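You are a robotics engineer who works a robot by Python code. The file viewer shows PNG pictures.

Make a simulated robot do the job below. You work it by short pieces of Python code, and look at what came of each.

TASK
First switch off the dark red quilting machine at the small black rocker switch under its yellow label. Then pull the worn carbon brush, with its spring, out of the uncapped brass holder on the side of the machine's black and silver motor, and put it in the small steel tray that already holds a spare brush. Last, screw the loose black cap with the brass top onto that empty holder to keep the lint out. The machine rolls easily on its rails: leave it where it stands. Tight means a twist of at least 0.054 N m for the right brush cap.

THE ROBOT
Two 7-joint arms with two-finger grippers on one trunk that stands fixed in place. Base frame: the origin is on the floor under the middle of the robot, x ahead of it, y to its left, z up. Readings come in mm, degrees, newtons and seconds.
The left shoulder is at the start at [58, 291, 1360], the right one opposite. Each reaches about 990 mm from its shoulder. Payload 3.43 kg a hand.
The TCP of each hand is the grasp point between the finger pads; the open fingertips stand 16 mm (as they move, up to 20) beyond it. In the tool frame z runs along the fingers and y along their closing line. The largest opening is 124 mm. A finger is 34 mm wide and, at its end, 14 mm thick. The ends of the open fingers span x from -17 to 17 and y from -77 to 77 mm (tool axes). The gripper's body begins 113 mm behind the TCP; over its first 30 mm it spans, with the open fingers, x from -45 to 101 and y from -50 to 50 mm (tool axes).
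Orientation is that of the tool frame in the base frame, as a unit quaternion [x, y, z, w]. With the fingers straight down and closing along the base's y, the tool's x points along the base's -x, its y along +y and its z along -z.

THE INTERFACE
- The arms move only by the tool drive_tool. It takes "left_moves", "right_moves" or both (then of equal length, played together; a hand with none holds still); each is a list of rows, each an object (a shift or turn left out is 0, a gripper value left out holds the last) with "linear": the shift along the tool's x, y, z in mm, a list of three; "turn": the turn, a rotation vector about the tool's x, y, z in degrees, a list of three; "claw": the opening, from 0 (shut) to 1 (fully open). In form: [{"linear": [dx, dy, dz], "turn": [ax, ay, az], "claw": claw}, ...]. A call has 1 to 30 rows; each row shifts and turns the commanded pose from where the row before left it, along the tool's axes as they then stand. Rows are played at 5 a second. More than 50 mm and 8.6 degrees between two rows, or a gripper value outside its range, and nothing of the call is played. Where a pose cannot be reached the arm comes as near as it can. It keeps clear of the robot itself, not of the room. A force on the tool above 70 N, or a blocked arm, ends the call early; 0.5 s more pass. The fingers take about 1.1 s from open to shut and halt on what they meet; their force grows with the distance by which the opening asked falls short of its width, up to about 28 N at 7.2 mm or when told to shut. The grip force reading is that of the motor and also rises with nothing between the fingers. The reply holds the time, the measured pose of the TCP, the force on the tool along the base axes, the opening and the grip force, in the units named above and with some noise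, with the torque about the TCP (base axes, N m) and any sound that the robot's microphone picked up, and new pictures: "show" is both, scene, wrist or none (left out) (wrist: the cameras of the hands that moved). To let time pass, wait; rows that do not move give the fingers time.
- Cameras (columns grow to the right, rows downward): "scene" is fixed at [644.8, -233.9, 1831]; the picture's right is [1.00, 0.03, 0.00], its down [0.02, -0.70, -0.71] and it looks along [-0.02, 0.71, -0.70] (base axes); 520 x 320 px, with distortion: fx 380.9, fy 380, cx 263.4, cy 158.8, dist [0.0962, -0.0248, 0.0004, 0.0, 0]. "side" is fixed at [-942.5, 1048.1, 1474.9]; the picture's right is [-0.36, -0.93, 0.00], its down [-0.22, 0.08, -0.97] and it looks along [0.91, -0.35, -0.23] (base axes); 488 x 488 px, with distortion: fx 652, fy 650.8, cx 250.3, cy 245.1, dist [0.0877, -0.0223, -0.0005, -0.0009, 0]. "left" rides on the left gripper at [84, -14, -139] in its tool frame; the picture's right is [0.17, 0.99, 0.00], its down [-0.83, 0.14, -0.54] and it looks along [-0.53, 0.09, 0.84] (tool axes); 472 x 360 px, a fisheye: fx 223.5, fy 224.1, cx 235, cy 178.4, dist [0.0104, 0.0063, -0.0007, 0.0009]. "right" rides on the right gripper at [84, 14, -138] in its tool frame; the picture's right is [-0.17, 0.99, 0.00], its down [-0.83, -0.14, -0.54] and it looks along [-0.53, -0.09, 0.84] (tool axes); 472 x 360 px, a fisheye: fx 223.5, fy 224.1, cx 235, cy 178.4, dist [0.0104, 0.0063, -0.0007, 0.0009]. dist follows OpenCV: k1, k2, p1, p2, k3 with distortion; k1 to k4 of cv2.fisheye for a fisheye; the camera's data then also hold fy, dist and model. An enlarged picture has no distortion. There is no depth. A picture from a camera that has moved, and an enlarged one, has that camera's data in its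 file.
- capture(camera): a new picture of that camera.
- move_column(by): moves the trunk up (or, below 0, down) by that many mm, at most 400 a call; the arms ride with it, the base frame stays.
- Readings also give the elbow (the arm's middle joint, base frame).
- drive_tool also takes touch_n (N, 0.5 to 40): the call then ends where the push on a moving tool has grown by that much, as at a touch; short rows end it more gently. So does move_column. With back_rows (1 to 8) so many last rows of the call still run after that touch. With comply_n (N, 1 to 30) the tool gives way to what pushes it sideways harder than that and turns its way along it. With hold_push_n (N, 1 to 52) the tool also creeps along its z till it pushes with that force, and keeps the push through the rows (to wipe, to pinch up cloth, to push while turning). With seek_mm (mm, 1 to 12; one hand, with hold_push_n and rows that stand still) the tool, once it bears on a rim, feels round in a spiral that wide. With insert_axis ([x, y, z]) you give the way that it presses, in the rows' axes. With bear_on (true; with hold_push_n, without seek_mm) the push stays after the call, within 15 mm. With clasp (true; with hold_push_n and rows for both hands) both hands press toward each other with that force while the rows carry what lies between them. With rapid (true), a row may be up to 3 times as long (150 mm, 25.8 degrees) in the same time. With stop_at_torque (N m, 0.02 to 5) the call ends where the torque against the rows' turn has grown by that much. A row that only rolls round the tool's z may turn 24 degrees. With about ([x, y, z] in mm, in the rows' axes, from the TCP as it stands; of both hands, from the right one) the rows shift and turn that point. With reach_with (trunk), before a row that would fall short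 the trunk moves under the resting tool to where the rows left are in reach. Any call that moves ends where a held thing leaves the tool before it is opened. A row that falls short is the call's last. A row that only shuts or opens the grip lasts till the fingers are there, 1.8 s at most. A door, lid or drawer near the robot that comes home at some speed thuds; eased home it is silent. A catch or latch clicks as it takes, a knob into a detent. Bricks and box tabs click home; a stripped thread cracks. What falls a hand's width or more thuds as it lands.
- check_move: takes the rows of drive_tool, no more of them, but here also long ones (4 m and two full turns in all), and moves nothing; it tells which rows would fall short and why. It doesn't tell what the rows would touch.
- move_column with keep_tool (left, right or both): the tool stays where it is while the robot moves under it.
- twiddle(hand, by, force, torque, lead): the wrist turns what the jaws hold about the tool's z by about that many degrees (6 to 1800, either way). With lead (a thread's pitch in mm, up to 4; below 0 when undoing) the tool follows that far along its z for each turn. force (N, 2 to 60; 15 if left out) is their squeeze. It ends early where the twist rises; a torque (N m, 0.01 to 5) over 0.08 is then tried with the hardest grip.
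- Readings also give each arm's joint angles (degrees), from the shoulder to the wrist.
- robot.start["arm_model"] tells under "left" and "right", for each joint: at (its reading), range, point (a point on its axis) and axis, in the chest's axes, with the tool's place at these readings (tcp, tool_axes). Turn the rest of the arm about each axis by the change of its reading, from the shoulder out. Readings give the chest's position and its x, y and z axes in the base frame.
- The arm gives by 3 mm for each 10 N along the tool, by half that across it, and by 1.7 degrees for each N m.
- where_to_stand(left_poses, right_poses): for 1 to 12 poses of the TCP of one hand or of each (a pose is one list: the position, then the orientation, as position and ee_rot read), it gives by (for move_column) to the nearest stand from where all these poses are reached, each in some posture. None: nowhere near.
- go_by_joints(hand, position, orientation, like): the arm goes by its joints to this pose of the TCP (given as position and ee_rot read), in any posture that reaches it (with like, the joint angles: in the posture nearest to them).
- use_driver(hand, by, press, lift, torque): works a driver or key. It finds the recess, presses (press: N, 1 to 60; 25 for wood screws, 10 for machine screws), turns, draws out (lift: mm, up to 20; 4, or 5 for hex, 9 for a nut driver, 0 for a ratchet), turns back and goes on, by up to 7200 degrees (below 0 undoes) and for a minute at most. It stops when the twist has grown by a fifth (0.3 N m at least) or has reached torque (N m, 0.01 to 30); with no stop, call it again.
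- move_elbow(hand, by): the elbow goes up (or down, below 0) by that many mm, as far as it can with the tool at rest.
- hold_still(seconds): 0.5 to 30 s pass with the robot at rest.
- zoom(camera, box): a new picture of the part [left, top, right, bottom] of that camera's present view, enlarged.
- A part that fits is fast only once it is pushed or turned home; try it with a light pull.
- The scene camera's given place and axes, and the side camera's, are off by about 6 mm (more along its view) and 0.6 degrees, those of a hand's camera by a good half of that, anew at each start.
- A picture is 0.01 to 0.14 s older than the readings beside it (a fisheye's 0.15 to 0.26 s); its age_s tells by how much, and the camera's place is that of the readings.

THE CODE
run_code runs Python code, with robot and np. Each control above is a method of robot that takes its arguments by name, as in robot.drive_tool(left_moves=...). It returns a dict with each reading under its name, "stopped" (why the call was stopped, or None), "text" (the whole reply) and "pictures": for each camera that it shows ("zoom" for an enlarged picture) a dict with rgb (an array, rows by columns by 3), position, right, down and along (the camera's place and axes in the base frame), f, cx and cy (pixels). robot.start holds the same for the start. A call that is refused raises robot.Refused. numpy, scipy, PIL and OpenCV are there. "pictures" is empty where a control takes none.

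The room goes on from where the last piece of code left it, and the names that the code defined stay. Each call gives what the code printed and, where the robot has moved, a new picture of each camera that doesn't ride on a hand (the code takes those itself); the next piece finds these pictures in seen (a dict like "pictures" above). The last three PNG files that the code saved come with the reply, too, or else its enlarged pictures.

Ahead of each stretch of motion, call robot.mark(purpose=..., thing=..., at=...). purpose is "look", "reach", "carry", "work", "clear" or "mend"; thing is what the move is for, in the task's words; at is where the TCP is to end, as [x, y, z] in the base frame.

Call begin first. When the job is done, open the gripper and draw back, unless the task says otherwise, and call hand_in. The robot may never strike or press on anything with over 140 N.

Request:
begin()

```text
The code runs in /workdir/runs/start0.
time_s: 0.0
left_position: [455.6, 519.6, 1317.1]
left_ee_rot: [0.001, 1.0, 0.0, 0.0]
left_contact_force: [-0.5, -0.3, -0.6]
left_moment: [-0.04, 0.0, -0.01]
left_finger_gap: 124.1
left_grasp_force: 0.0
left_joint angles: [7.6, 139.1, 16.5, 99.2, -76.2, 45.8, 118.7]
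left_elbow: [159.3, 534.7, 1642.8]
right_position: [434.3, 10.5, 1346.2]
right_ee_rot: [0.0, 1.0, 0.001, 0.0]
right_contact_force: [0.1, -0.3, 0.3]
right_moment: [-0.04, -0.01, -0.01]
right_finger_gap: 124.2
right_grasp_force: 0.0
right_joint angles: [169.6, -1.0, -112.3, 93.3, -61.4, 56.6, -172.5]
right_elbow: [273.0, -255.1, 1682.2]
trunk travel left (down, up): [-510.0, 81.0]
chest position: [40.3, 0.3, 1367.7]
chest axes: [[0.9306, 0.0, -0.3659], [0.0, 1.0, 0.0], [0.3659, 0.0, 0.9306]]
at 0 s; pictures: scene, side
```

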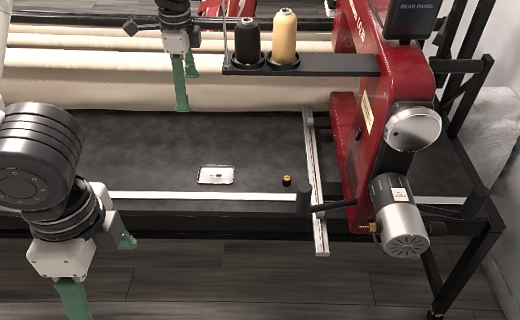

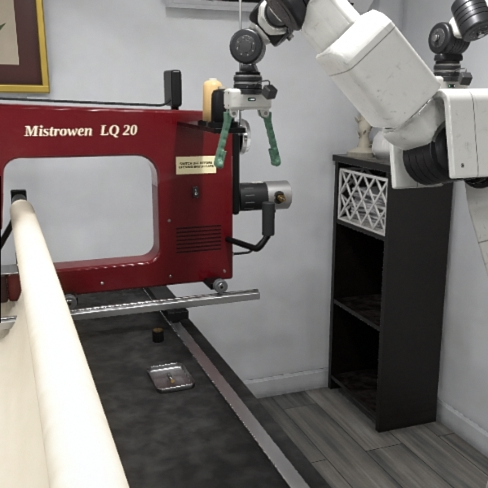

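```python
from PIL import Image
import json
print(robot.start.keys())
print(robot.start['arm_model'])
def save(p,name):
    Image.fromarray(p['rgb']).save(name)
Z={}
r=robot.zoom(camera='scene',box=[345,170,435,260]); Z['s_motor']=r['pictures']['zoom']; print(r['text'])
r=robot.zoom(camera='side',box=[225,160,310,245]); Z['d_motor']=r['pictures']['zoom']
r=robot.zoom(camera='side',box=[155,145,240,230]); Z['d_sw']=r['pictures']['zoom']
print({k:v for k,v in Z['d_sw'].items() if k!='rgb'}, Z['d_sw']['rgb'].shape)
```

```text
dict_keys(['stopped', 'text', 'time_s', 'left_position', 'left_ee_rot', 'left_contact_force', 'left_moment', 'left_finger_gap', 'left_grasp_force', 'left_joint angles', 'left_elbow', 'right_position', 'right_ee_rot', 'right_contact_force', 'right_moment', 'right_finger_gap', 'right_grasp_force', 'right_joint angles', 'right_elbow', 'trunk travel left (down, up)', 'chest position', 'chest axes', 'pictures', 'arm_model'])
{'left': {'at': [7.61, 139.11, 16.5, 99.18, -76.21, 45.78, 118.71], 'range': [[-66.0, 170.0], [-23.0, 147.0], [-147.0, 147.0], [2.0, 144.0], [-84.0, 84.0], [-115.0, 115.0], [-172.0, 172.0]], 'point': [[20.0, 216.1, 0.0], [20.0, 291.0, 0.0], [8.4, 366.5, 86.5], [11.2, 536.0, 298.3], [268.4, 468.6, 375.3], [314.6, 519.1, 333.3], [334.8, 519.0, 282.1]], 'axis': [[0.0, -1.0, 0.0], [0.9912, 0.0, 0.1325], [0.1001, -0.6546, -0.7493], [0.3647, 0.7248, -0.5845], [-0.0489, -0.6119, -0.7894], [-0.8161, 0.4801, -0.3216], [-0.3665, 0.0003, 0.9304]], 'slides': [False, False, False, False, False, False, False], 'tcp': [404.4, 519.0, 105.4], 'tool_axes': [[-0.9304, -0.0003, -0.3665], [-0.0002, 1.0, -0.0004], [0.3665, -0.0003, -0.9304]]}, 'right': {'at': [169.6, -0.98, -112.26, 93.31, -61.39, 56.61, -172.46], 'range': [[-66.0, 170.0], [-23.0, 147.0],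 [-147.0, 147.0], [2.0, 144.0], [-84.0, 84.0], [-115.0, 115.0], [-172.0, 172.0]], 'point': [[20.0, -216.0, 0.0], [20.0, -291.0, 0.0], [40.8, -289.0, 113.5], [101.4, -254.7, 375.7], [206.5, 1.3, 368.4], [284.5, 10.1, 351.7], [304.6, 10.2, 300.5]], 'axis': [[0.0, -1.0, 0.0], [0.9836, 0.0, -0.1806], [0.1806, 0.0172, 0.9834], [-0.9114, 0.3788, 0.1607], [0.2016, 0.0705, 0.9769], [-0.1215, 0.9915, -0.0465], [0.3666, 0.0013, -0.9304]], 'slides': [False, False, False, False, False, False, False], 'tcp': [374.3, 10.4, 123.8], 'tool_axes': [[-0.9304, 0.0012, -0.3666], [0.0006, 1.0, 0.0017], [0.3666, 0.0013, -0.9304]]}}
3.59 times; it has an f, cx and cy of its own
{'position': array([-942.5, 1048.1, 1474.9]), 'right': array([-0.3589, -0.9334,  0.    ]), 'down': array([-0.2165,  0.0832, -0.9727]), 'along': array([ 0.9079, -0.3491, -0.2319]), 'f': 3746.8, 'cx': 546.4, 'cy': 574.7, 'age_s': 0.044} (488, 488, 3)
at 0 s; pictures: 002_zoom.png, 003_zoom.png, 004_zoom.png
```

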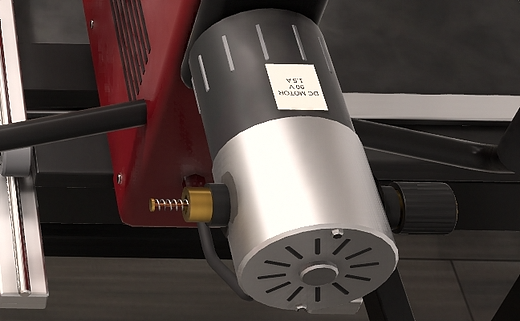

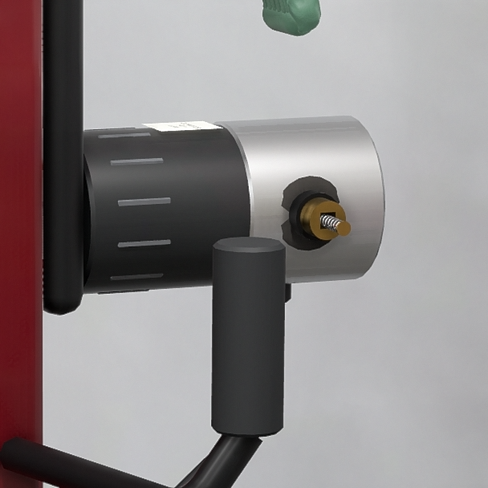

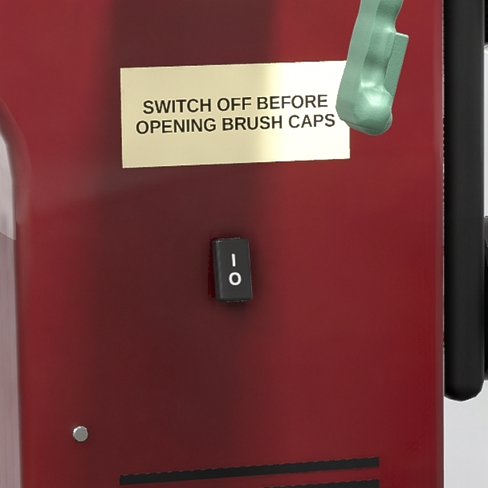

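```python
def zoom(cam,box,name):
    r=robot.zoom(camera=cam,box=box); Z[name]=r['pictures']['zoom']; return Z[name]
zoom('scene',[325,85,411,171],'s_sw')
zoom('scene',[190,135,310,215],'s_tray')
zoom('side',[125,315,210,400],'d_tray')
for k in Z: print(k,{kk:v for kk,v in Z[k].items() if kk!='rgb'}, Z[k]['rgb'].shape)
```

```text
s_motor {'position': array([ 644.8, -233.9, 1831. ]), 'right': array([0.9996, 0.0294, 0.    ]), 'down': array([ 0.0206, -0.7012, -0.7126]), 'along': array([-0.0209,  0.7123, -0.7015]), 'f': 1369.3, 'cx': -188.0, 'cy': -39.7, 'age_s': 0.044} (321, 520, 3)
d_motor {'position': array([-942.5, 1048.1, 1474.9]), 'right': array([-0.3589, -0.9334,  0.    ]), 'down': array([-0.2165,  0.0832, -0.9727]), 'along': array([ 0.9079, -0.3491, -0.2319]), 'f': 3743.2, 'cx': 145.3, 'cy': 488.4, 'age_s': 0.044} (488, 488, 3)
d_sw {'position': array([-942.5, 1048.1, 1474.9]), 'right': array([-0.3589, -0.9334,  0.    ]), 'down': array([-0.2165,  0.0832, -0.9727]), 'along': array([ 0.9079, -0.3491, -0.2319]), 'f': 3746.8, 'cx': 546.4, 'cy': 574.7, 'age_s': 0.044} (488, 488, 3)
s_sw {'position': array([ 644.8, -233.9, 1831. ]), 'right': array([0.9996, 0.0294, 0.    ]), 'down': array([ 0.0206, -0.7012, -0.7126]), 'along': array([-0.0209,  0.7123, -0.7015]), 'f': 1425.7, 'cx': -127.3, 'cy': 275.1, 'age_s': 0.044} (321, 520, 3)
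s_tray {'position': array([ 644.8, -233.9, 1831. ]), 'right': array([0.9996, 0.0294, 0.    ]), 'down': array([ 0.0206, -0.7012, -0.7126]), 'along': array([-0.0209,  0.7123, -0.7015]), 'f': 1527.4, 'cx': 313.3, 'cy': 95.6, 'age_s': 0.044} (321, 520, 3)
d_tray {'position': array([-942.5, 1048.1, 1474.9]), 'right': array([-0.3589, -0.9334,  0.    ]), 'down': array([-0.2165,  0.0832, -0.9727]), 'along': array([ 0.9079, -0.3491, -0.2319]), 'f': 3757.6, 'cx': 718.6, 'cy': -402.0, 'age_s': 0.044} (488, 488, 3)
at 0 s; pictures: 005_zoom.png, 006_zoom.png, 007_zoom.png
```

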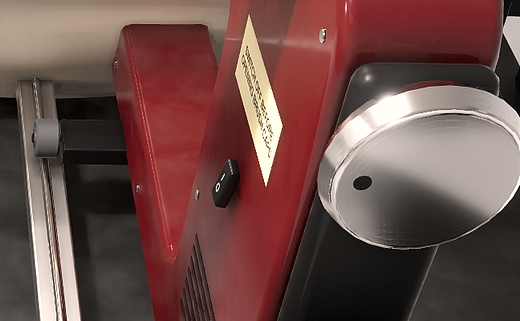

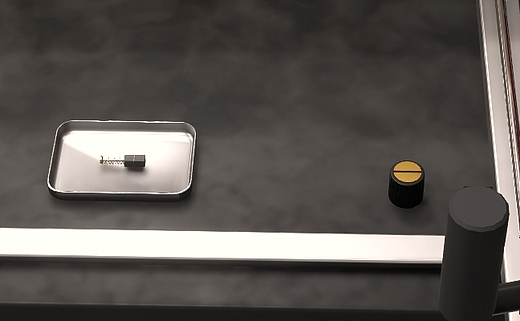

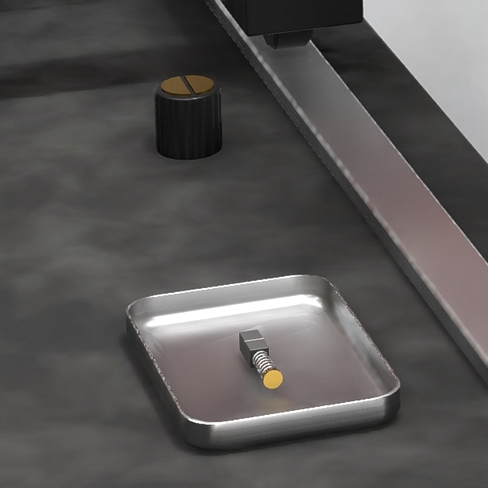

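```python
np.set_printoptions(precision=2,suppress=True)
from scipy.spatial.transform import Rotation as R
def ray(p,uv):
    d=np.array(p['along'])+np.array(p['right'])*(uv[0]-p['cx'])/p['f']+np.array(p['down'])*(uv[1]-p['cy'])/p['f']
    return np.array(p['position'],float),d/np.linalg.norm(d)
def tri(*obs):
    A=np.zeros((3,3));b=np.zeros(3);rs=[]
    for p,uv in obs:
        if isinstance(p,str): p=Z[p]
        o,d=ray(p,uv); M=np.eye(3)-np.outer(d,d);A+=M;b+=M@o;rs.append((o,M))
    x=np.linalg.solve(A,b)
    return x,[round(float(np.linalg.norm(M@(x-o))),1) for o,M in rs]
def proj(p,X):
    if isinstance(p,str): p=Z[p]
    d=np.array(X)-p['position']; z=d@p['along']
    return np.array([p['cx']+p['f']*(d@p['right'])/z,p['cy']+p['f']*(d@p['down'])/z])
def plane(p,uv,ax,val):
    if isinstance(p,str): p=Z[p]
    o,d=ray(p,uv); return o+d*(val-o[ax])/d[ax]
print('spring tip',tri(('s_motor',(152,205)),('d_motor',(343,228))))
print('holder face',tri(('s_motor',(187,204)),('d_motor',(328,220))))
print('O',tri(('s_sw',(218,187)),('d_sw',(235,279))))
print('I',tri(('s_sw',(223,177)),('d_sw',(234,260))))
print('label TL',tri(('s_sw',(249,14)),('d_sw',(120,68))))
print('label BL',tri(('s_sw',(235,73)),('d_sw',(123,168))))
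print('label BR',tri(('s_sw',(266,187)),('d_sw',(350,158))))
print('screw',tri(('s_sw',(197,195)),('d_sw',(80,434))))
print('cap top',tri(('s_tray',(407,171)),('d_tray',(187,85))))
print('spare tip',tri(('s_tray',(101,161)),('d_tray',(272,379))))
print('spare end',tri(('s_tray',(145,159)),('d_tray',(249,331))))
print('handle top',tri(('s_tray',(478,208)),('d_motor',(248,243))))
zoom('scene',[355,210,410,244],'s_m2')
zoom('side',[260,180,300,220],'d_m2')
zoom('scene',[345,120,390,148],'s_sw2')
```

```text
spring tip (array([ 834.25,  253.41, 1151.88]), [0.3, 0.3])
holder face (array([ 854.67,  253.36, 1153.24]), [0.0, 0.0])
O (array([ 862.78,  521.71, 1180.84]), [0.9, 0.9])
I (array([ 864.6 ,  521.5 , 1190.22]), [0.9, 0.9])
label TL (array([ 873.09,  575.68, 1287.58]), [1.2, 1.2])
label BL (array([ 872.43,  575.86, 1238.36]), [0.8, 0.8])
label BR (array([ 874.07,  456.36, 1237.84]), [0.8, 0.8])
screw (array([ 871.18,  601.37, 1104.65]), [1.7, 1.7])
cap top (array([701.42, 682.1 , 840.85]), [2.2, 2.2])
spare tip (array([425.66, 711.21, 816.07]), [3.9, 3.9])
spare end (array([465.92, 710.81, 819.95]), [3.5, 3.5])
handle top (array([ 723.35,  352.68, 1166.85]), [1.5, 1.5])
at 0 s; pictures: 008_zoom.png, 009_zoom.png, 010_zoom.png
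```

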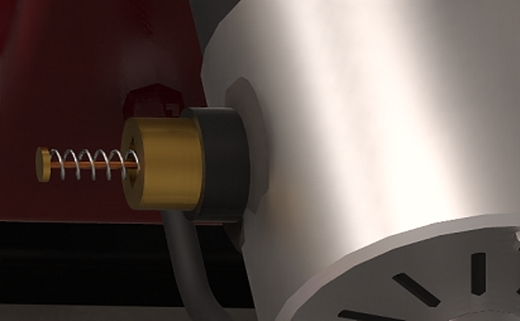

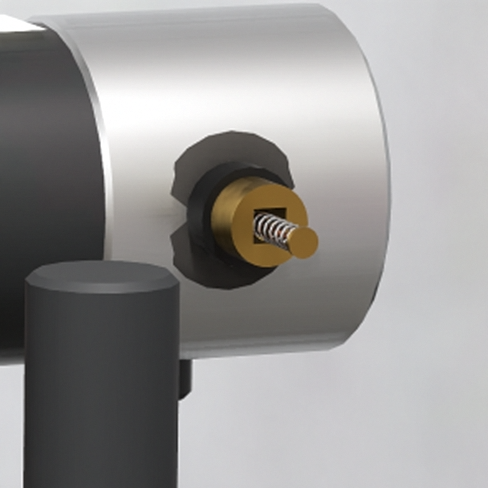

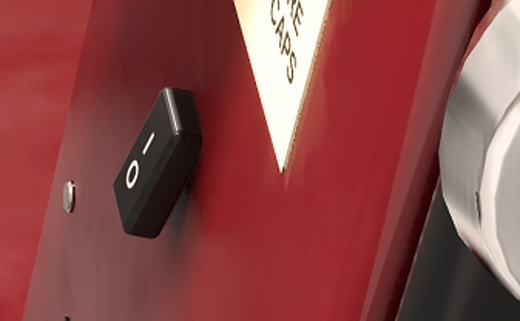

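```python
for c in ['left','right']:
    p=robot.capture(camera=c)['pictures'][c]; Z[c+'0']=p
    print({k:v for k,v in p.items() if k!='rgb'})
Image.fromarray(np.hstack([Z['left0']['rgb'],Z['right0']['rgb']])).resize((1888,720),Image.LANCZOS).save('h.png')
a=zoom('side',[140,60,330,250],'d_a');b=zoom('side',[130,180,320,370],'d_b')
Image.fromarray(np.hstack([a['rgb'],b['rgb']])).save('d.png')
a=zoom('scene',[200,0,460,160],'s_a');b=zoom('scene',[220,130,480,290],'s_b')
Image.fromarray(np.vstack([a['rgb'],b['rgb']])).save('s.png')
```

```text
{'position': array([ 370.7,  506.5, 1456.1]), 'right': array([-0.17,  0.99, -0.  ]), 'down': array([0.83, 0.14, 0.54]), 'along': array([ 0.53,  0.09, -0.84]), 'f': 223.5, 'cx': 235.0, 'cy': 178.4, 'fy': 224.1, 'dist': array([ 0.01,  0.01, -0.  ,  0.  ]), 'model': 'fisheye', 'age_s': 0.221}
{'position': array([ 350.4,   24.1, 1483.5]), 'right': array([0.17, 0.99, 0.  ]), 'down': array([ 0.83, -0.14,  0.54]), 'along': array([ 0.53, -0.09, -0.84]), 'f': 223.5, 'cx': 235.0, 'cy': 178.4, 'fy': 224.1, 'dist': array([ 0.01,  0.01, -0.  ,  0.  ]), 'model': 'fisheye', 'age_s': 0.219}
at 0 s; pictures: h.png, d.png, s.png
```

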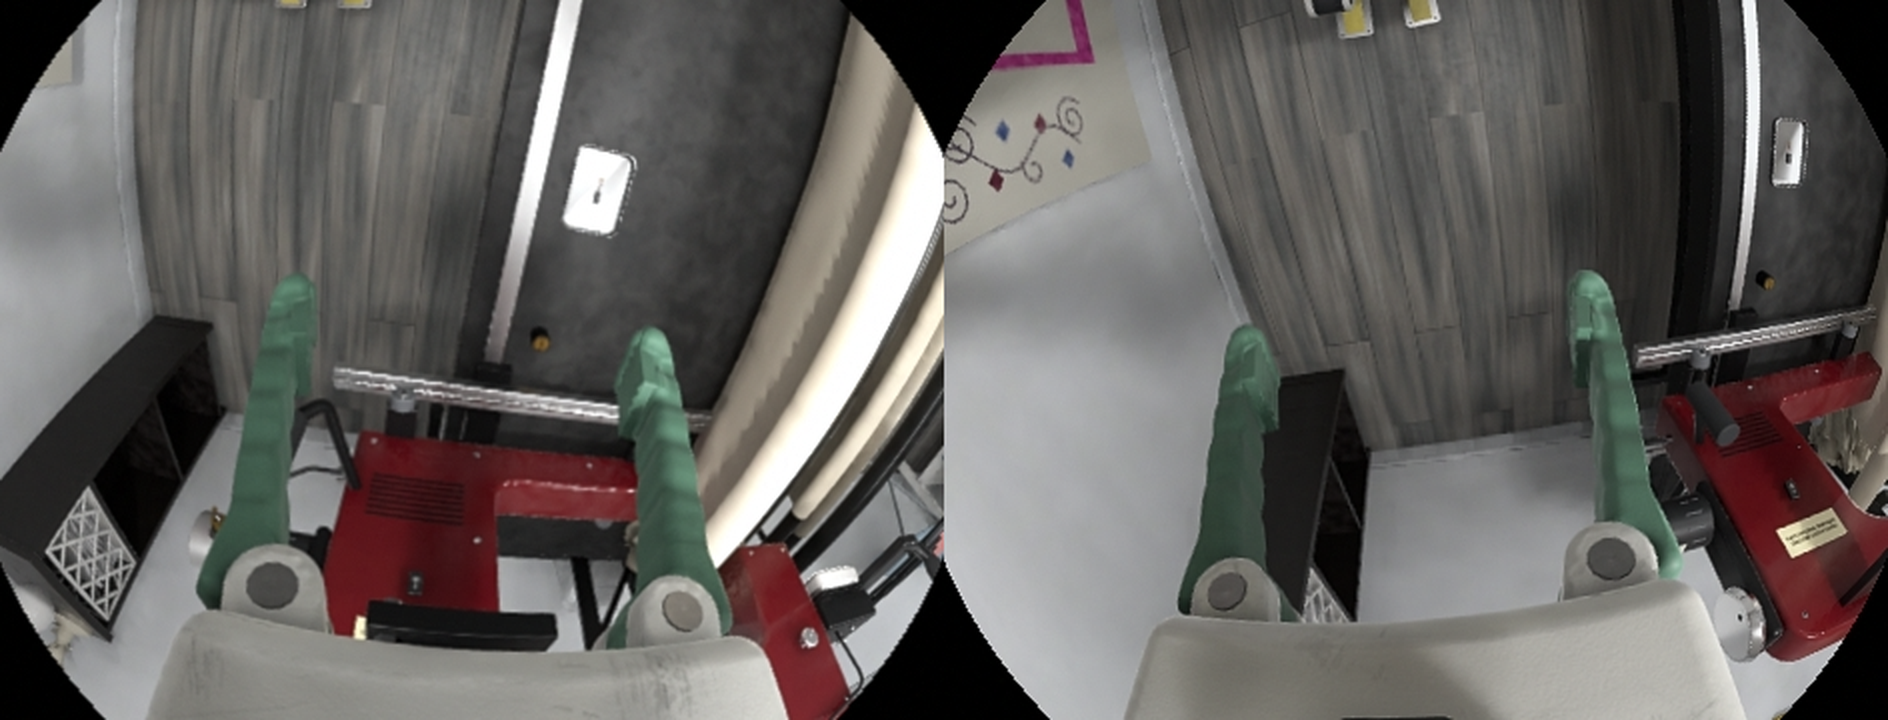

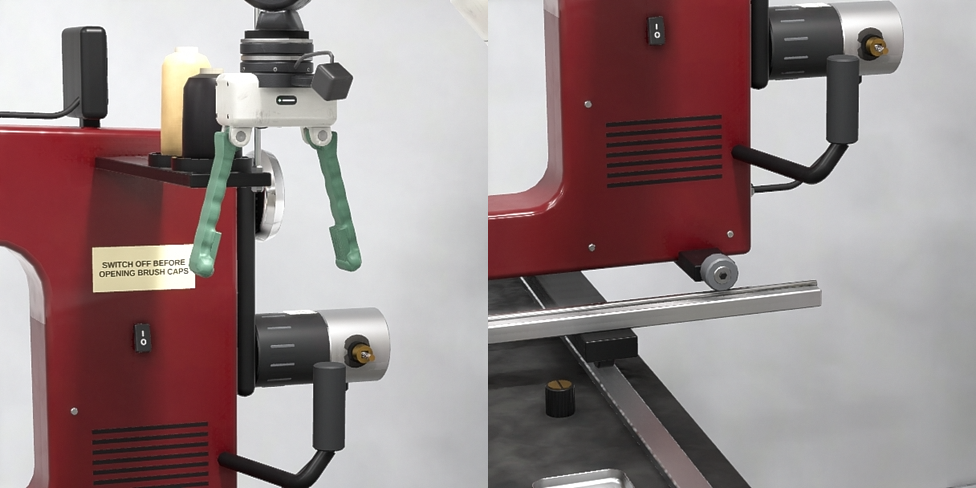

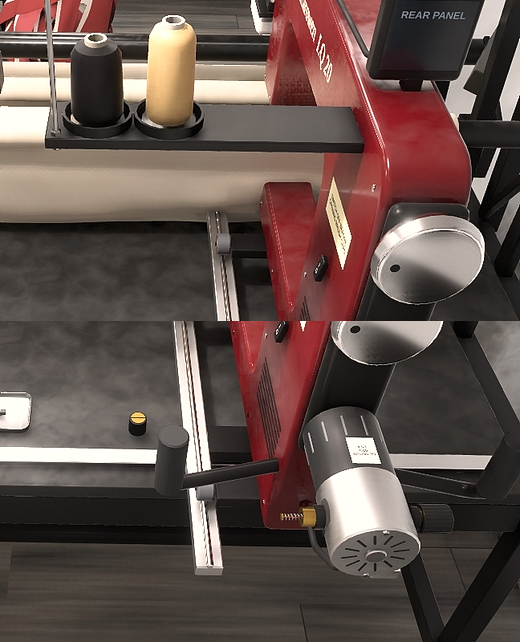

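```python
print('shelf near-left',tri(('s_a',(46,140)),('d_a',(272,175))))
print('shelf far-right',tri(('s_a',(350,108)),('d_a',(95,157))))
print('handle root',tri(('s_b',(277,145)),('d_b',(250,153))))
print('handle bottom',tri(('s_b',(168,160)),('d_b',(355,141))))
print('rail end',tri(('s_b',(196,249)),('d_b',(332,290))))
def Q(zax,xax):
    z=np.array(zax,float);z/=np.linalg.norm(z);x=np.array(xax,float);x-=z*(x@z);x/=np.linalg.norm(x)
    return R.from_matrix(np.column_stack([x,np.cross(z,x),z]))
def P(p,r): return [float(v) for v in p]+[float(v) for v in r.as_quat()]
fw_dn=Q([1,0,0],[0,0,-1]); fw_up=Q([1,0,0],[0,0,1]); fw_r=Q([1,0,0],[0,-1,0]); dn=Q([0,0,-1],[-1,0,0])
poses={'sw':P([850,521,1172],fw_dn),'br':P([835,253,1152],fw_dn),'tray':P([445,690,830],dn),'cap':P([701,682,830],dn),'hold':P([845,253,1153],fw_r)}
for k,v in poses.items():
    print(k,robot.where_to_stand(left_poses=[v])['text'])
print(robot.where_to_stand(left_poses=list(poses.values())))
a=zoom('side',[205,105,290,190],'d_f');b=zoom('scene',[140,45,240,120],'s_f');c=zoom('left',[110,120,200,210],'l_f')
```

```text
shelf near-left (array([ 534.79,  490.81, 1383.86]), [0.3, 0.3])
shelf far-right (array([ 873.1 ,  569.4 , 1385.22]), [2.0, 2.0])
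handle root (array([ 873.77,  421.92, 1033.07]), [1.9, 1.9])
handle bottom (array([ 721.97,  354.77, 1075.99]), [1.8, 1.8])
rail end (array([777.06, 354.56, 884.77]), [3.5, 3.5])
sw by: -100.0
br by: 0.0
tray by: -100.0
cap by: -400.0
hold by: 0.0
{'stopped': None, 'text': 'by: -400.0', 'by': -400.0, 'pictures': {}}
at 0 s; pictures: scene, side, 023_zoom.png, 024_zoom.png, 025_zoom.png
```

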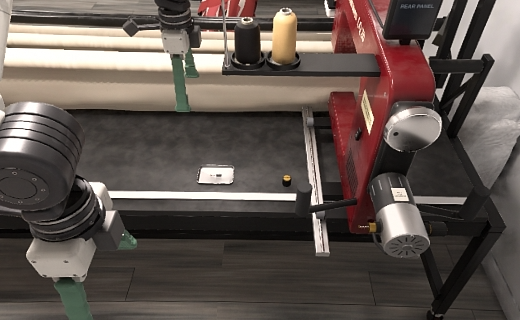

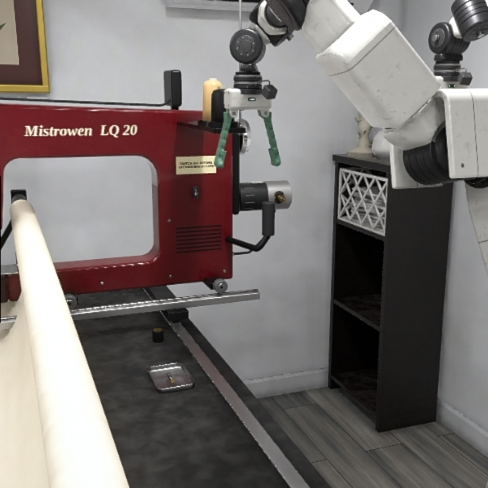

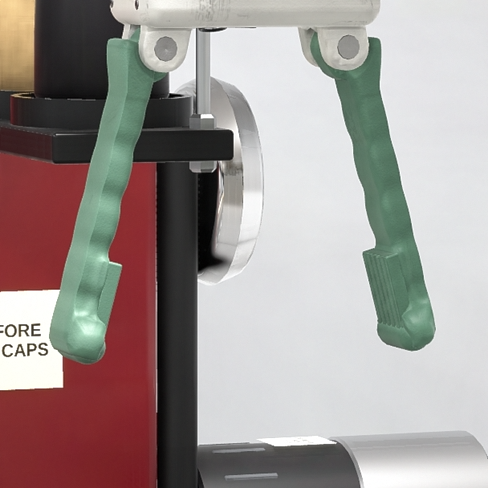

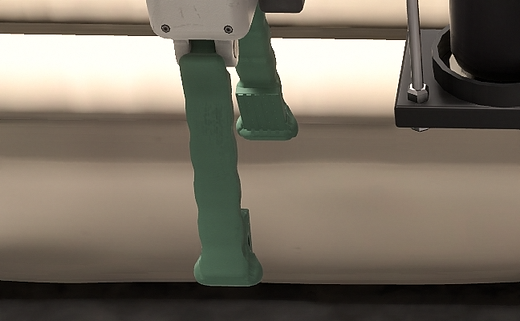

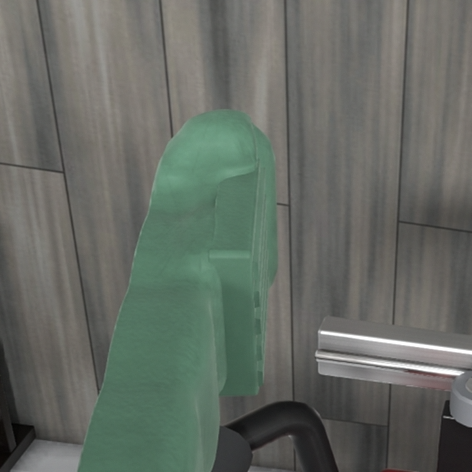

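```python
from scipy.spatial.transform import Slerp
from scipy.optimize import least_squares
AM=robot.start['arm_model']
S=dict(robot.start)
def upd(r):
    for k,v in r.items():
        if k not in('pictures',): S[k]=v
    return r
def pose(h='left'): return np.array(S[h+'_position'],float),R.from_quat(S[h+'_ee_rot'])
def fk(q,h='left',chest=None):
    m=AM[h]; Rm=np.eye(3);t=np.zeros(3);pts=[]
    for i in range(7):
        p=np.array(m['point'][i]);a=np.array(m['axis'][i]);a=a/np.linalg.norm(a)
        pts.append(Rm@p+t)
        Ri=R.from_rotvec(a*np.radians(q[i]-m['at'][i])).as_matrix()
        t=Rm@(p-Ri@p)+t;Rm=Rm@Ri
    pts.append(Rm@np.array(m['tcp'])+t)
    T=Rm@np.array(m['tool_axes']).T
    cp,ca=chest if chest is not None else (np.array(S['chest position']),np.array(S['chest axes']).T)
    return np.array([cp+ca@p for p in pts]),R.from_matrix(ca@T)
pts,r0=fk(S['left_joint angles']);print(pts,r0.as_quat())
def ik(p,r,q0,h='left',chest=None,w=0.02):
    rg=np.array(AM[h]['range']);q0=np.clip(np.array(q0,float),rg[:,0]+.1,rg[:,1]-.1)
    def f(q):
        a,b=fk(q,h,chest);return np.r_[a[-1]-p,np.degrees((b*r.inv()).as_rotvec())*5,w*(q-q0)]
    s=least_squares(f,q0,bounds=(rg[:,0],rg[:,1]));return s.x,np.linalg.norm(s.fun[:6])
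def rows_from(poses,start,claws=None):
    p,r=start;out=[]
    for i,(p1,r1) in enumerate(poses):
        row={'linear':[float(v) for v in r.inv().apply(np.array(p1)-p)],'turn':[float(v) for v in np.degrees((r.inv()*r1).as_rotvec())]}
        if claws is not None and claws[i] is not None: row['claw']=float(claws[i])
        out.append(row);p,r=np.array(p1,float),r1
    return out
ch=(np.array(S['chest position'])+[0,0,-150],np.array(S['chest axes']).T)
rng=np.random.default_rng(0);rg=np.array(AM['left']['range'])
for nm,p,r in [('sw',[845,521,1172],fw_dn),('br',[825,253,1152],fw_dn),('hold_r',[835,253,1153],fw_r),('hold_up',[835,253,1153],fw_up)]:
    print(nm)
    for k in range(6):
        q,e=ik(np.array(p),r,S['left_joint angles'] if k==0 else rng.uniform(rg[:,0],rg[:,1]),chest=ch)
        if e<2 or k==0: print('  ',q.round(0),round(e,1),fk(q,chest=ch)[0][3].round(0))
print(robot.check_move(left_moves=rows_from([([600,521,1200],fw_dn),([845,521,1172],fw_dn)],pose()))['text'])
```

```text
[[  58.91  216.4  1360.38]
 [  58.91  291.3  1360.38]
 [  79.78  366.82 1445.11]
 [ 159.91  536.35 1641.14]
 [ 427.41  468.9  1618.58]
 [ 455.04  519.38 1562.57]
 [ 455.07  519.25 1507.54]
 [ 455.1   519.16 1317.63]] [ 0.  1. -0.  0.]
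sw
   [-38. 126.  32.  84.  21. -26. 113.] 0.0 [ 282.  590. 1308.]
   [ 126.  -13.  113.   84.   21.  -66. -131.] 0.0 [ 432.  235. 1293.]
   [-45. 122.  45.  85.  17. -24. 106.] 0.0 [ 273.  605. 1280.]
   [ 64.  25.  12.  83. -31. -32.  29.] 0.0 [317. 462. 979.]
br
   [-44. 147.  44. 100.   7. -59. 121.] 0.0 [ 373.  482. 1329.]
hold_r
   [-66. 139.  71.  98.  25. -57. 172.] 20.5 [ 370.  520. 1213.]
   [ -45.  147.   46.   98.    7.  -58. -150.] 0.1 [ 376.  482. 1323.]
   [ 82.  36. -59.  97.  16. -51. 143.] 0.0 [ 350.  497. 1062.]
   [ 62.  14. -22.  98.  12. -47. 106.] 0.0 [328. 372. 945.]
hold_up
   [-66. 147. 147.   2. -74.  27. 172.] 305.3 [ 390.  486. 1252.]
   [ 61. -23.  17.  98.   1. -44. 151.] 0.0 [312. 150. 955.]
   [  68.   24.  -35.   97.   14.  -48. -150.] 0.0 [336. 431. 980.]
   [ 143.   25. -147.   98.    2.  -59.  -42.] 0.1 [ 378.  438. 1372.]
   [  83.   37.  -62.   97.   16.  -52. -125.] 0.0 [ 351.  501. 1070.]
every row is in reach
at 0 s; pictures: scene, side
```

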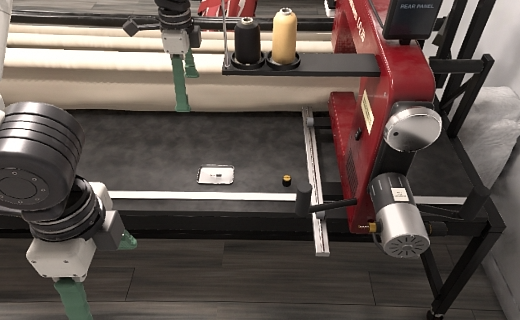

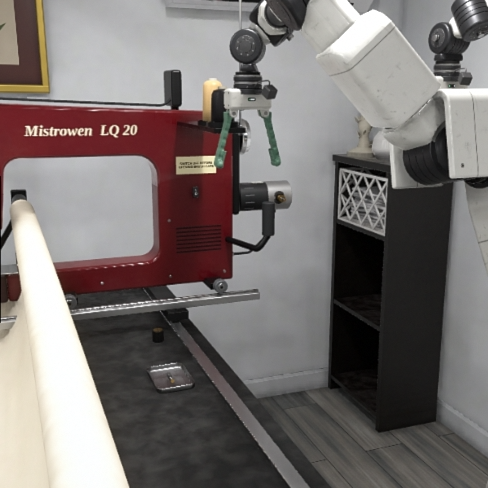

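```python
def st(r=None,h='left'):
    if r is not None: upd(r)
    p,rr=pose(h)
    print('t',S['time_s'],'stopped',S['stopped'],'| p',p,'z',np.round(rr.apply([0,0,1]),3).tolist(),'x',np.round(rr.apply([1,0,0]),3).tolist())
    print('  F',S[h+'_contact_force'],'M',S[h+'_moment'],'gap',S[h+'_finger_gap'],'grip',S[h+'_grasp_force'])
    print('  q',S[h+'_joint angles'],'elbow',S[h+'_elbow'],'chest',S.get('chest position'))
    for l in S['text'].split('\n'):
        if not l.startswith(('left_','right_','time_s','chest','trunk')): print('  >',l)
def timed(fn,vmax=42,wmax=7.8,ramp=0.22,nmin=3):
    """fn(u)->(p,R), u in 0..1; gives eased poses within the row limits"""
    us=np.linspace(0,1,401);ps=[fn(u) for u in us]
    c=np.r_[0,np.cumsum([max(np.linalg.norm(b[0]-a[0])/vmax,np.degrees((a[1].inv()*b[1]).magnitude())/wmax,1e-9) for a,b in zip(ps,ps[1:])])]
    n=max(nmin,int(np.ceil(c[-1]/(1-ramp))))
    t=np.linspace(0,1,1001);v=np.minimum(1,np.minimum(t,1-t)/ramp);s=np.cumsum(v);s=(s-s[0])/(s[-1]-s[0])
    uu=np.interp(np.interp(np.arange(1,n+1)/n,t,s)*c[-1],c,us)
    return [fn(u) for u in uu]
def bez(pts,u):
    pts=[np.array(p,float) for p in pts]
    while len(pts)>1: pts=[a+(b-a)*u for a,b in zip(pts,pts[1:])]
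    return pts[0]
def slerp(a,b,u): return a*R.from_rotvec((a.inv()*b).as_rotvec()*u)
def sstep(u,a=0,b=1):
    t=np.clip((u-a)/(b-a),0,1);return t*t*(3-2*t)
def hz(box,name,cam='left'):
    r=robot.zoom(camera=cam,box=box);Z[name]=r['pictures']['zoom'];Z[name]['pose']=pose(cam);return Z[name]
hz([240,140,300,200],'l0_cap');hz([265,60,335,130],'l0_tray');hz([170,215,270,315],'l0_sw')
Image.fromarray(np.hstack([Z[k]['rgb'] for k in ['l0_cap','l0_tray','l0_sw']])).save('l0.png')
robot.mark(purpose='reach',thing='black rocker switch',at=[795,521,1166])
st(robot.move_column(by=-150)); print(S['chest axes'])
p0,r0=pose()
def fn(u):
    r=slerp(r0,fw_dn,np.clip(u/0.8,0,1))
    wx=p0[0]-15*np.sin(np.pi*min(u/0.6,1))+(795-245-p0[0])*sstep(u,0.5,1.25)/sstep(1,0.5,1.25)
    return np.array([wx+245*r.apply([0,0,1])[0],p0[1]+(521-p0[1])*u,p0[2]+(1166-p0[2])*u]),r
path=timed(fn);q=S['left_joint angles']
for p,r in path:
    q,e=ik(p,r,q);a=fk(q)[0];print(p.round(0),a[5].round(0),a[4].round(0),a[3].round(0),q.round(0),round(e,1))
rows=rows_from(path,pose(),[max(0,1-(i+1)/10) for i in range(len(path))])
print(robot.check_move(left_moves=rows)['text'])
```

```text
t 2.4 stopped None | p [ 455.1  519.2 1168.3] z [0.002, -0.0, -1.0] x [-1.0, 0.002, -0.002]
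  F [-0.8, 1.3, 0.1] M [0.0, 0.01, 0.0] gap 124.1 grip 0.0
  q [24.3, 135.2, 17.6, 104.5, -81.1, 44.1, 118.9] elbow [163.4, 553.2, 1479.0] chest [74.6, -0.2, 1217.8]
  > the right hand was carried 21.0 mm aside
[[0.8399, 0.0001, -0.5428], [0.0, 1.0, 0.0002], [0.5428, -0.0001, 0.8399]]
[ 459.  519. 1168.] [ 454.  519. 1413.] [ 426.  471. 1471.] [ 163.  557. 1477.] [ 24. 135.  18. 104. -80.  43. 119.] 0.0
[ 470.  519. 1168.] [ 452.  519. 1413.] [ 421.  474. 1471.] [ 159.  564. 1472.] [ 25. 133.  19. 105. -79.  41. 121.] 0.0
[ 488.  519. 1168.] [ 449.  519. 1410.] [ 412.  480. 1469.] [ 152.  575. 1462.] [ 26. 131.  20. 106. -76.  37. 124.] 0.0
[ 513.  519. 1168.] [ 445.  520. 1403.] [ 402.  487. 1463.] [ 145.  589. 1446.] [ 27. 128.  21. 108. -72.  31. 127.] 0.0
[ 540.  520. 1168.] [ 442.  520. 1392.] [ 394.  495. 1452.] [ 140.  603. 1428.] [ 28. 124.  21. 110. -68.  24. 129.] 0.0
[ 567.  520. 1168.] [ 440.  520. 1378.] [ 388.  503. 1436.] [ 137.  617. 1409.] [ 28. 120.  21. 112. -64.  16. 131.] 0.0
[ 593.  520. 1168.] [ 440.  520. 1359.] [ 385.  512. 1417.] [ 136.  629. 1388.] [ 28. 117.  21. 114. -60.   8. 131.] 0.0
[ 619.  520. 1167.] [ 442.  520. 1337.] [ 385.  520. 1393.] [ 137.  640. 1365.] [ 27. 113.  21. 116. -55.  -0. 130.] 0.0
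[ 643.  520. 1167.] [ 446.  520. 1313.] [ 386.  530. 1366.] [ 138.  650. 1341.] [ 26. 109.  21. 117. -49.  -8. 127.] 0.0
[ 666.  520. 1167.] [ 452.  520. 1286.] [ 390.  539. 1334.] [ 141.  658. 1316.] [ 23. 106.  20. 117. -41. -16. 122.] 0.0
[ 690.  520. 1167.] [ 462.  520. 1257.] [ 398.  548. 1297.] [ 146.  662. 1296.] [ 18. 103.  20. 117. -29. -22. 116.] 0.0
[ 710.  520. 1167.] [ 473.  520. 1226.] [ 406.  555. 1255.] [ 153.  664. 1282.] [ 11. 102.  20. 116. -14. -27. 108.] 0.0
[ 730.  521. 1167.] [ 486.  521. 1195.] [ 418.  560. 1210.] [ 170.  662. 1279.] [  2. 104.  20. 114.   4. -30. 101.] 0.0
[ 747.  521. 1166.] [ 502.  521. 1166.] [ 433.  562. 1170.] [ 197.  655. 1281.] [ -9. 107.  21. 111.  22. -31.  95.] 0.0
[ 774.  521. 1166.] [ 529.  521. 1166.] [ 459.  561. 1173.] [ 225.  642. 1295.] [-13. 112.  23. 106.  23. -30. 100.] 0.0
[ 790.  521. 1166.] [ 545.  521. 1166.] [ 475.  560. 1174.] [ 240.  634. 1301.] [-15. 115.  24. 103.  23. -30. 102.] 0.0
[ 795.  521. 1166.] [ 550.  521. 1166.] [ 480.  560. 1175.] [ 245.  632. 1302.] [-16. 116.  25. 102.  23. -30. 103.] 0.0
every row is in reach
at 2 s; pictures: scene, side, l0.png
```

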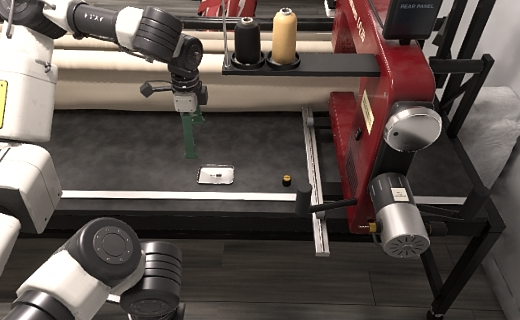

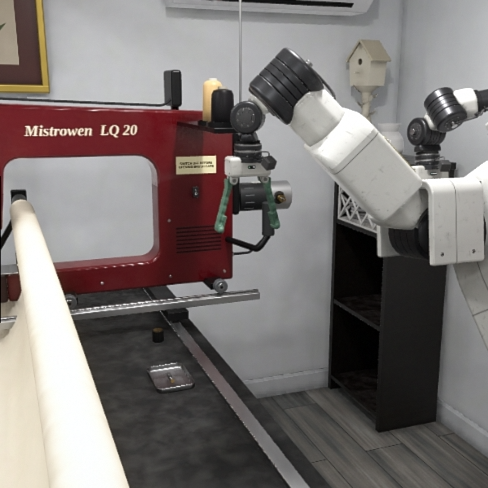

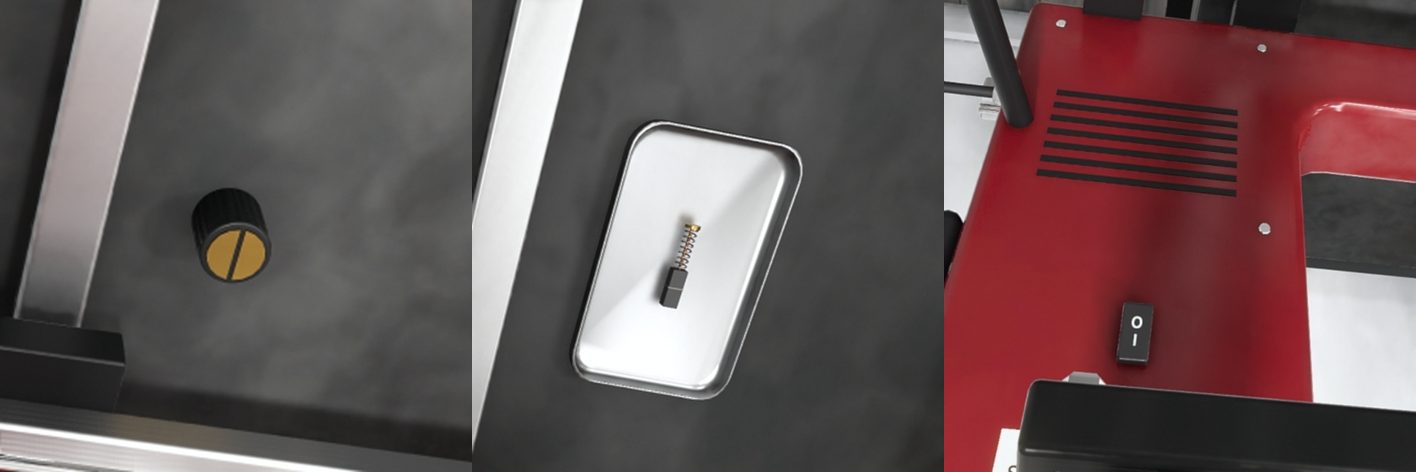

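```python
import cv2
def fproj(X,cam='left'):
    p=robot.capture(camera=cam)['pictures'][cam]
    d=np.array(X,float)-p['position'];c=np.array([d@p['right'],d@p['down'],d@p['along']])
    th=np.arctan2(np.hypot(c[0],c[1]),c[2]);k=p['dist'];td=th*(1+k[0]*th**2+k[1]*th**4+k[2]*th**6+k[3]*th**8)
    n=np.hypot(c[0],c[1]);return np.array([p['cx']+p['f']*td*c[0]/n,p['cy']+p['fy']*td*c[1]/n])
def hzat(X,half,name,cam='left'):
    u,v=fproj(X,cam);u=np.clip(u,half,472-half);v=np.clip(v,half,360-half)
    return hz([int(u-half),int(v-half),int(u+half),int(v+half)],name,cam)
def fzat(cam,X,half,name):
    p=robot.start['pictures'][cam];u,v=proj(p,X);r2=((u-p['cx'])**2+(v-p['cy'])**2)/p['f']**2;k=1+p['dist'][0]*r2+p['dist'][1]*r2**2
    u=p['cx']+(u-p['cx'])*k;v=p['cy']+(v-p['cy'])*k;hv=half*(320/520 if cam=='scene' else 1)
    z=zoom(cam,[int(u-half),int(v-hv),int(u+half),int(v+hv)],name);z['pose']=pose();return z
def sheet(names,fn):
    H=max(Z[k]['rgb'].shape[0] for k in names)
    Image.fromarray(np.hstack([np.pad(Z[k]['rgb'],((0,H-Z[k]['rgb'].shape[0]),(0,0),(0,0))) for k in names])).save(fn)
hzat([701,682,841],30,'l1_cap');hzat([445,711,815],45,'l1_tray');hzat([863,521,1185],30,'l1_sw')
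sheet(['l1_cap','l1_tray','l1_sw'],'l1.png')
st(robot.drive_tool(left_moves=rows))
hzat([850,521,1180],50,'l2_sw');hz([0,0,472,360],'l2_all');fzat('scene',[835,521,1180],35,'s2_sw');fzat('side',[835,521,1180],35,'d2_sw')
sheet(['l2_sw','l2_all'],'a.png');sheet(['s2_sw','d2_sw'],'b.png')
```

```text
t 6.3 stopped None | p [ 794.9  522.5 1164.4] z [1.0, 0.003, -0.001] x [-0.001, -0.003, -1.0]
  F [0.1, 0.0, -0.6] M [-0.03, 0.01, 0.02] gap 0.0 grip 25.9
  q [-15.7, 115.9, 23.9, 101.7, 23.6, -30.0, 103.1] elbow [245.3, 630.2, 1304.6] chest [75.0, 0.0, 1217.4]
  > left joints allow a turn about the tool's z of: [300.0, -80.0]
at 6 s; pictures: scene, side, l1.png, a.png, b.png
```

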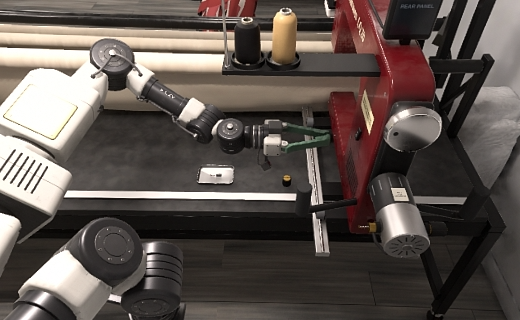

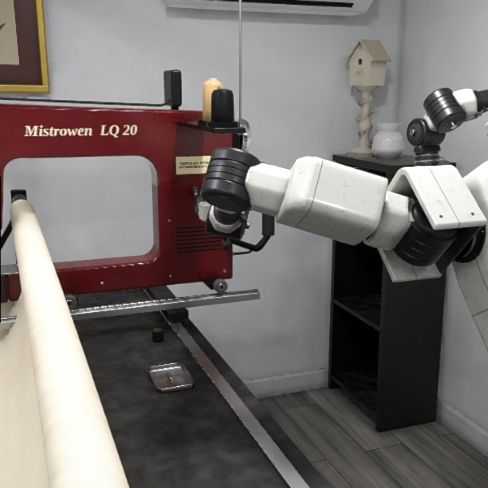

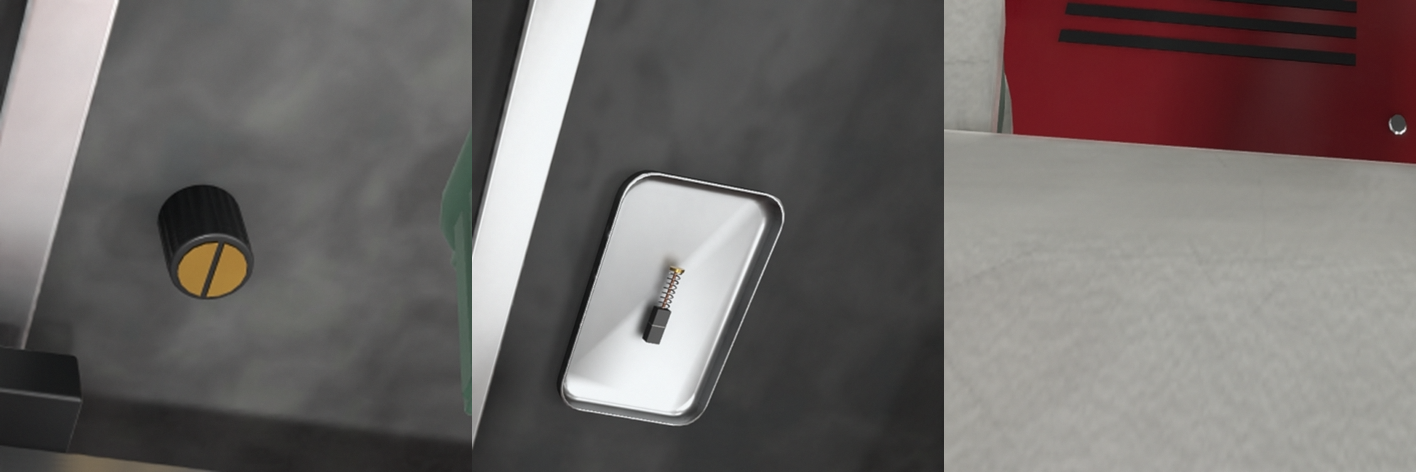

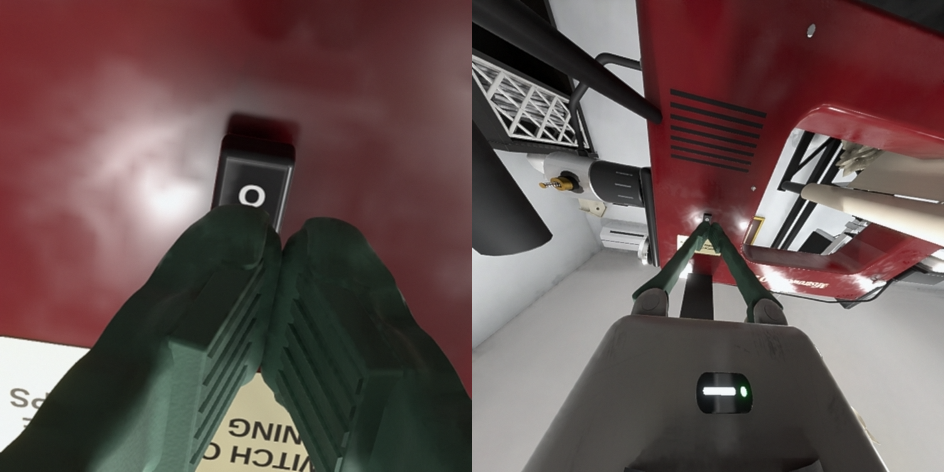

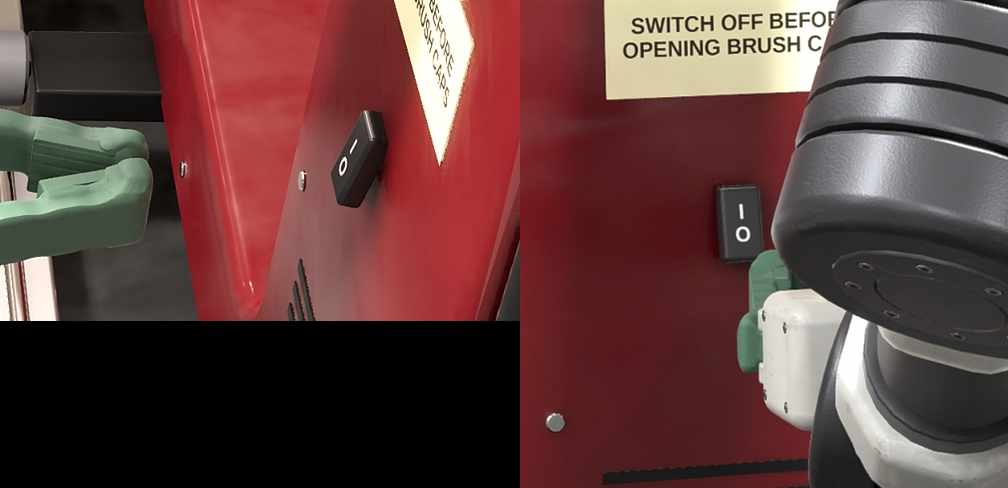

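```python
hzat([845,253,1152],30,'l2_br');hzat([871,601,1105],30,'l2_screw');hzat([845,253,1152],30,'r2_br','right')
sheet(['l2_br','l2_screw','r2_br'],'a.png')
hzat([701,682,841],30,'r2_cap','right');hzat([445,711,815],30,'r2_tray','right');hz([0,0,472,360],'r2_all','right')
sheet(['r2_cap','r2_tray','r2_all'],'b.png')
print(tri(('l2_sw',(252,196)),('l0_sw',(193,322))),tri(('l2_sw',(252,196)),('s2_sw',(343,166))))
print(proj('l2_sw',[862.8,521.7,1180.8]))
```

```text
(array([ 875.75,  524.19, 1179.31]), [0.9, 0.9]) (array([ 863.96,  523.81, 1175.61]), [1.9, 1.9])
[243.68 224.26]
at 6 s; pictures: a.png, b.png
```

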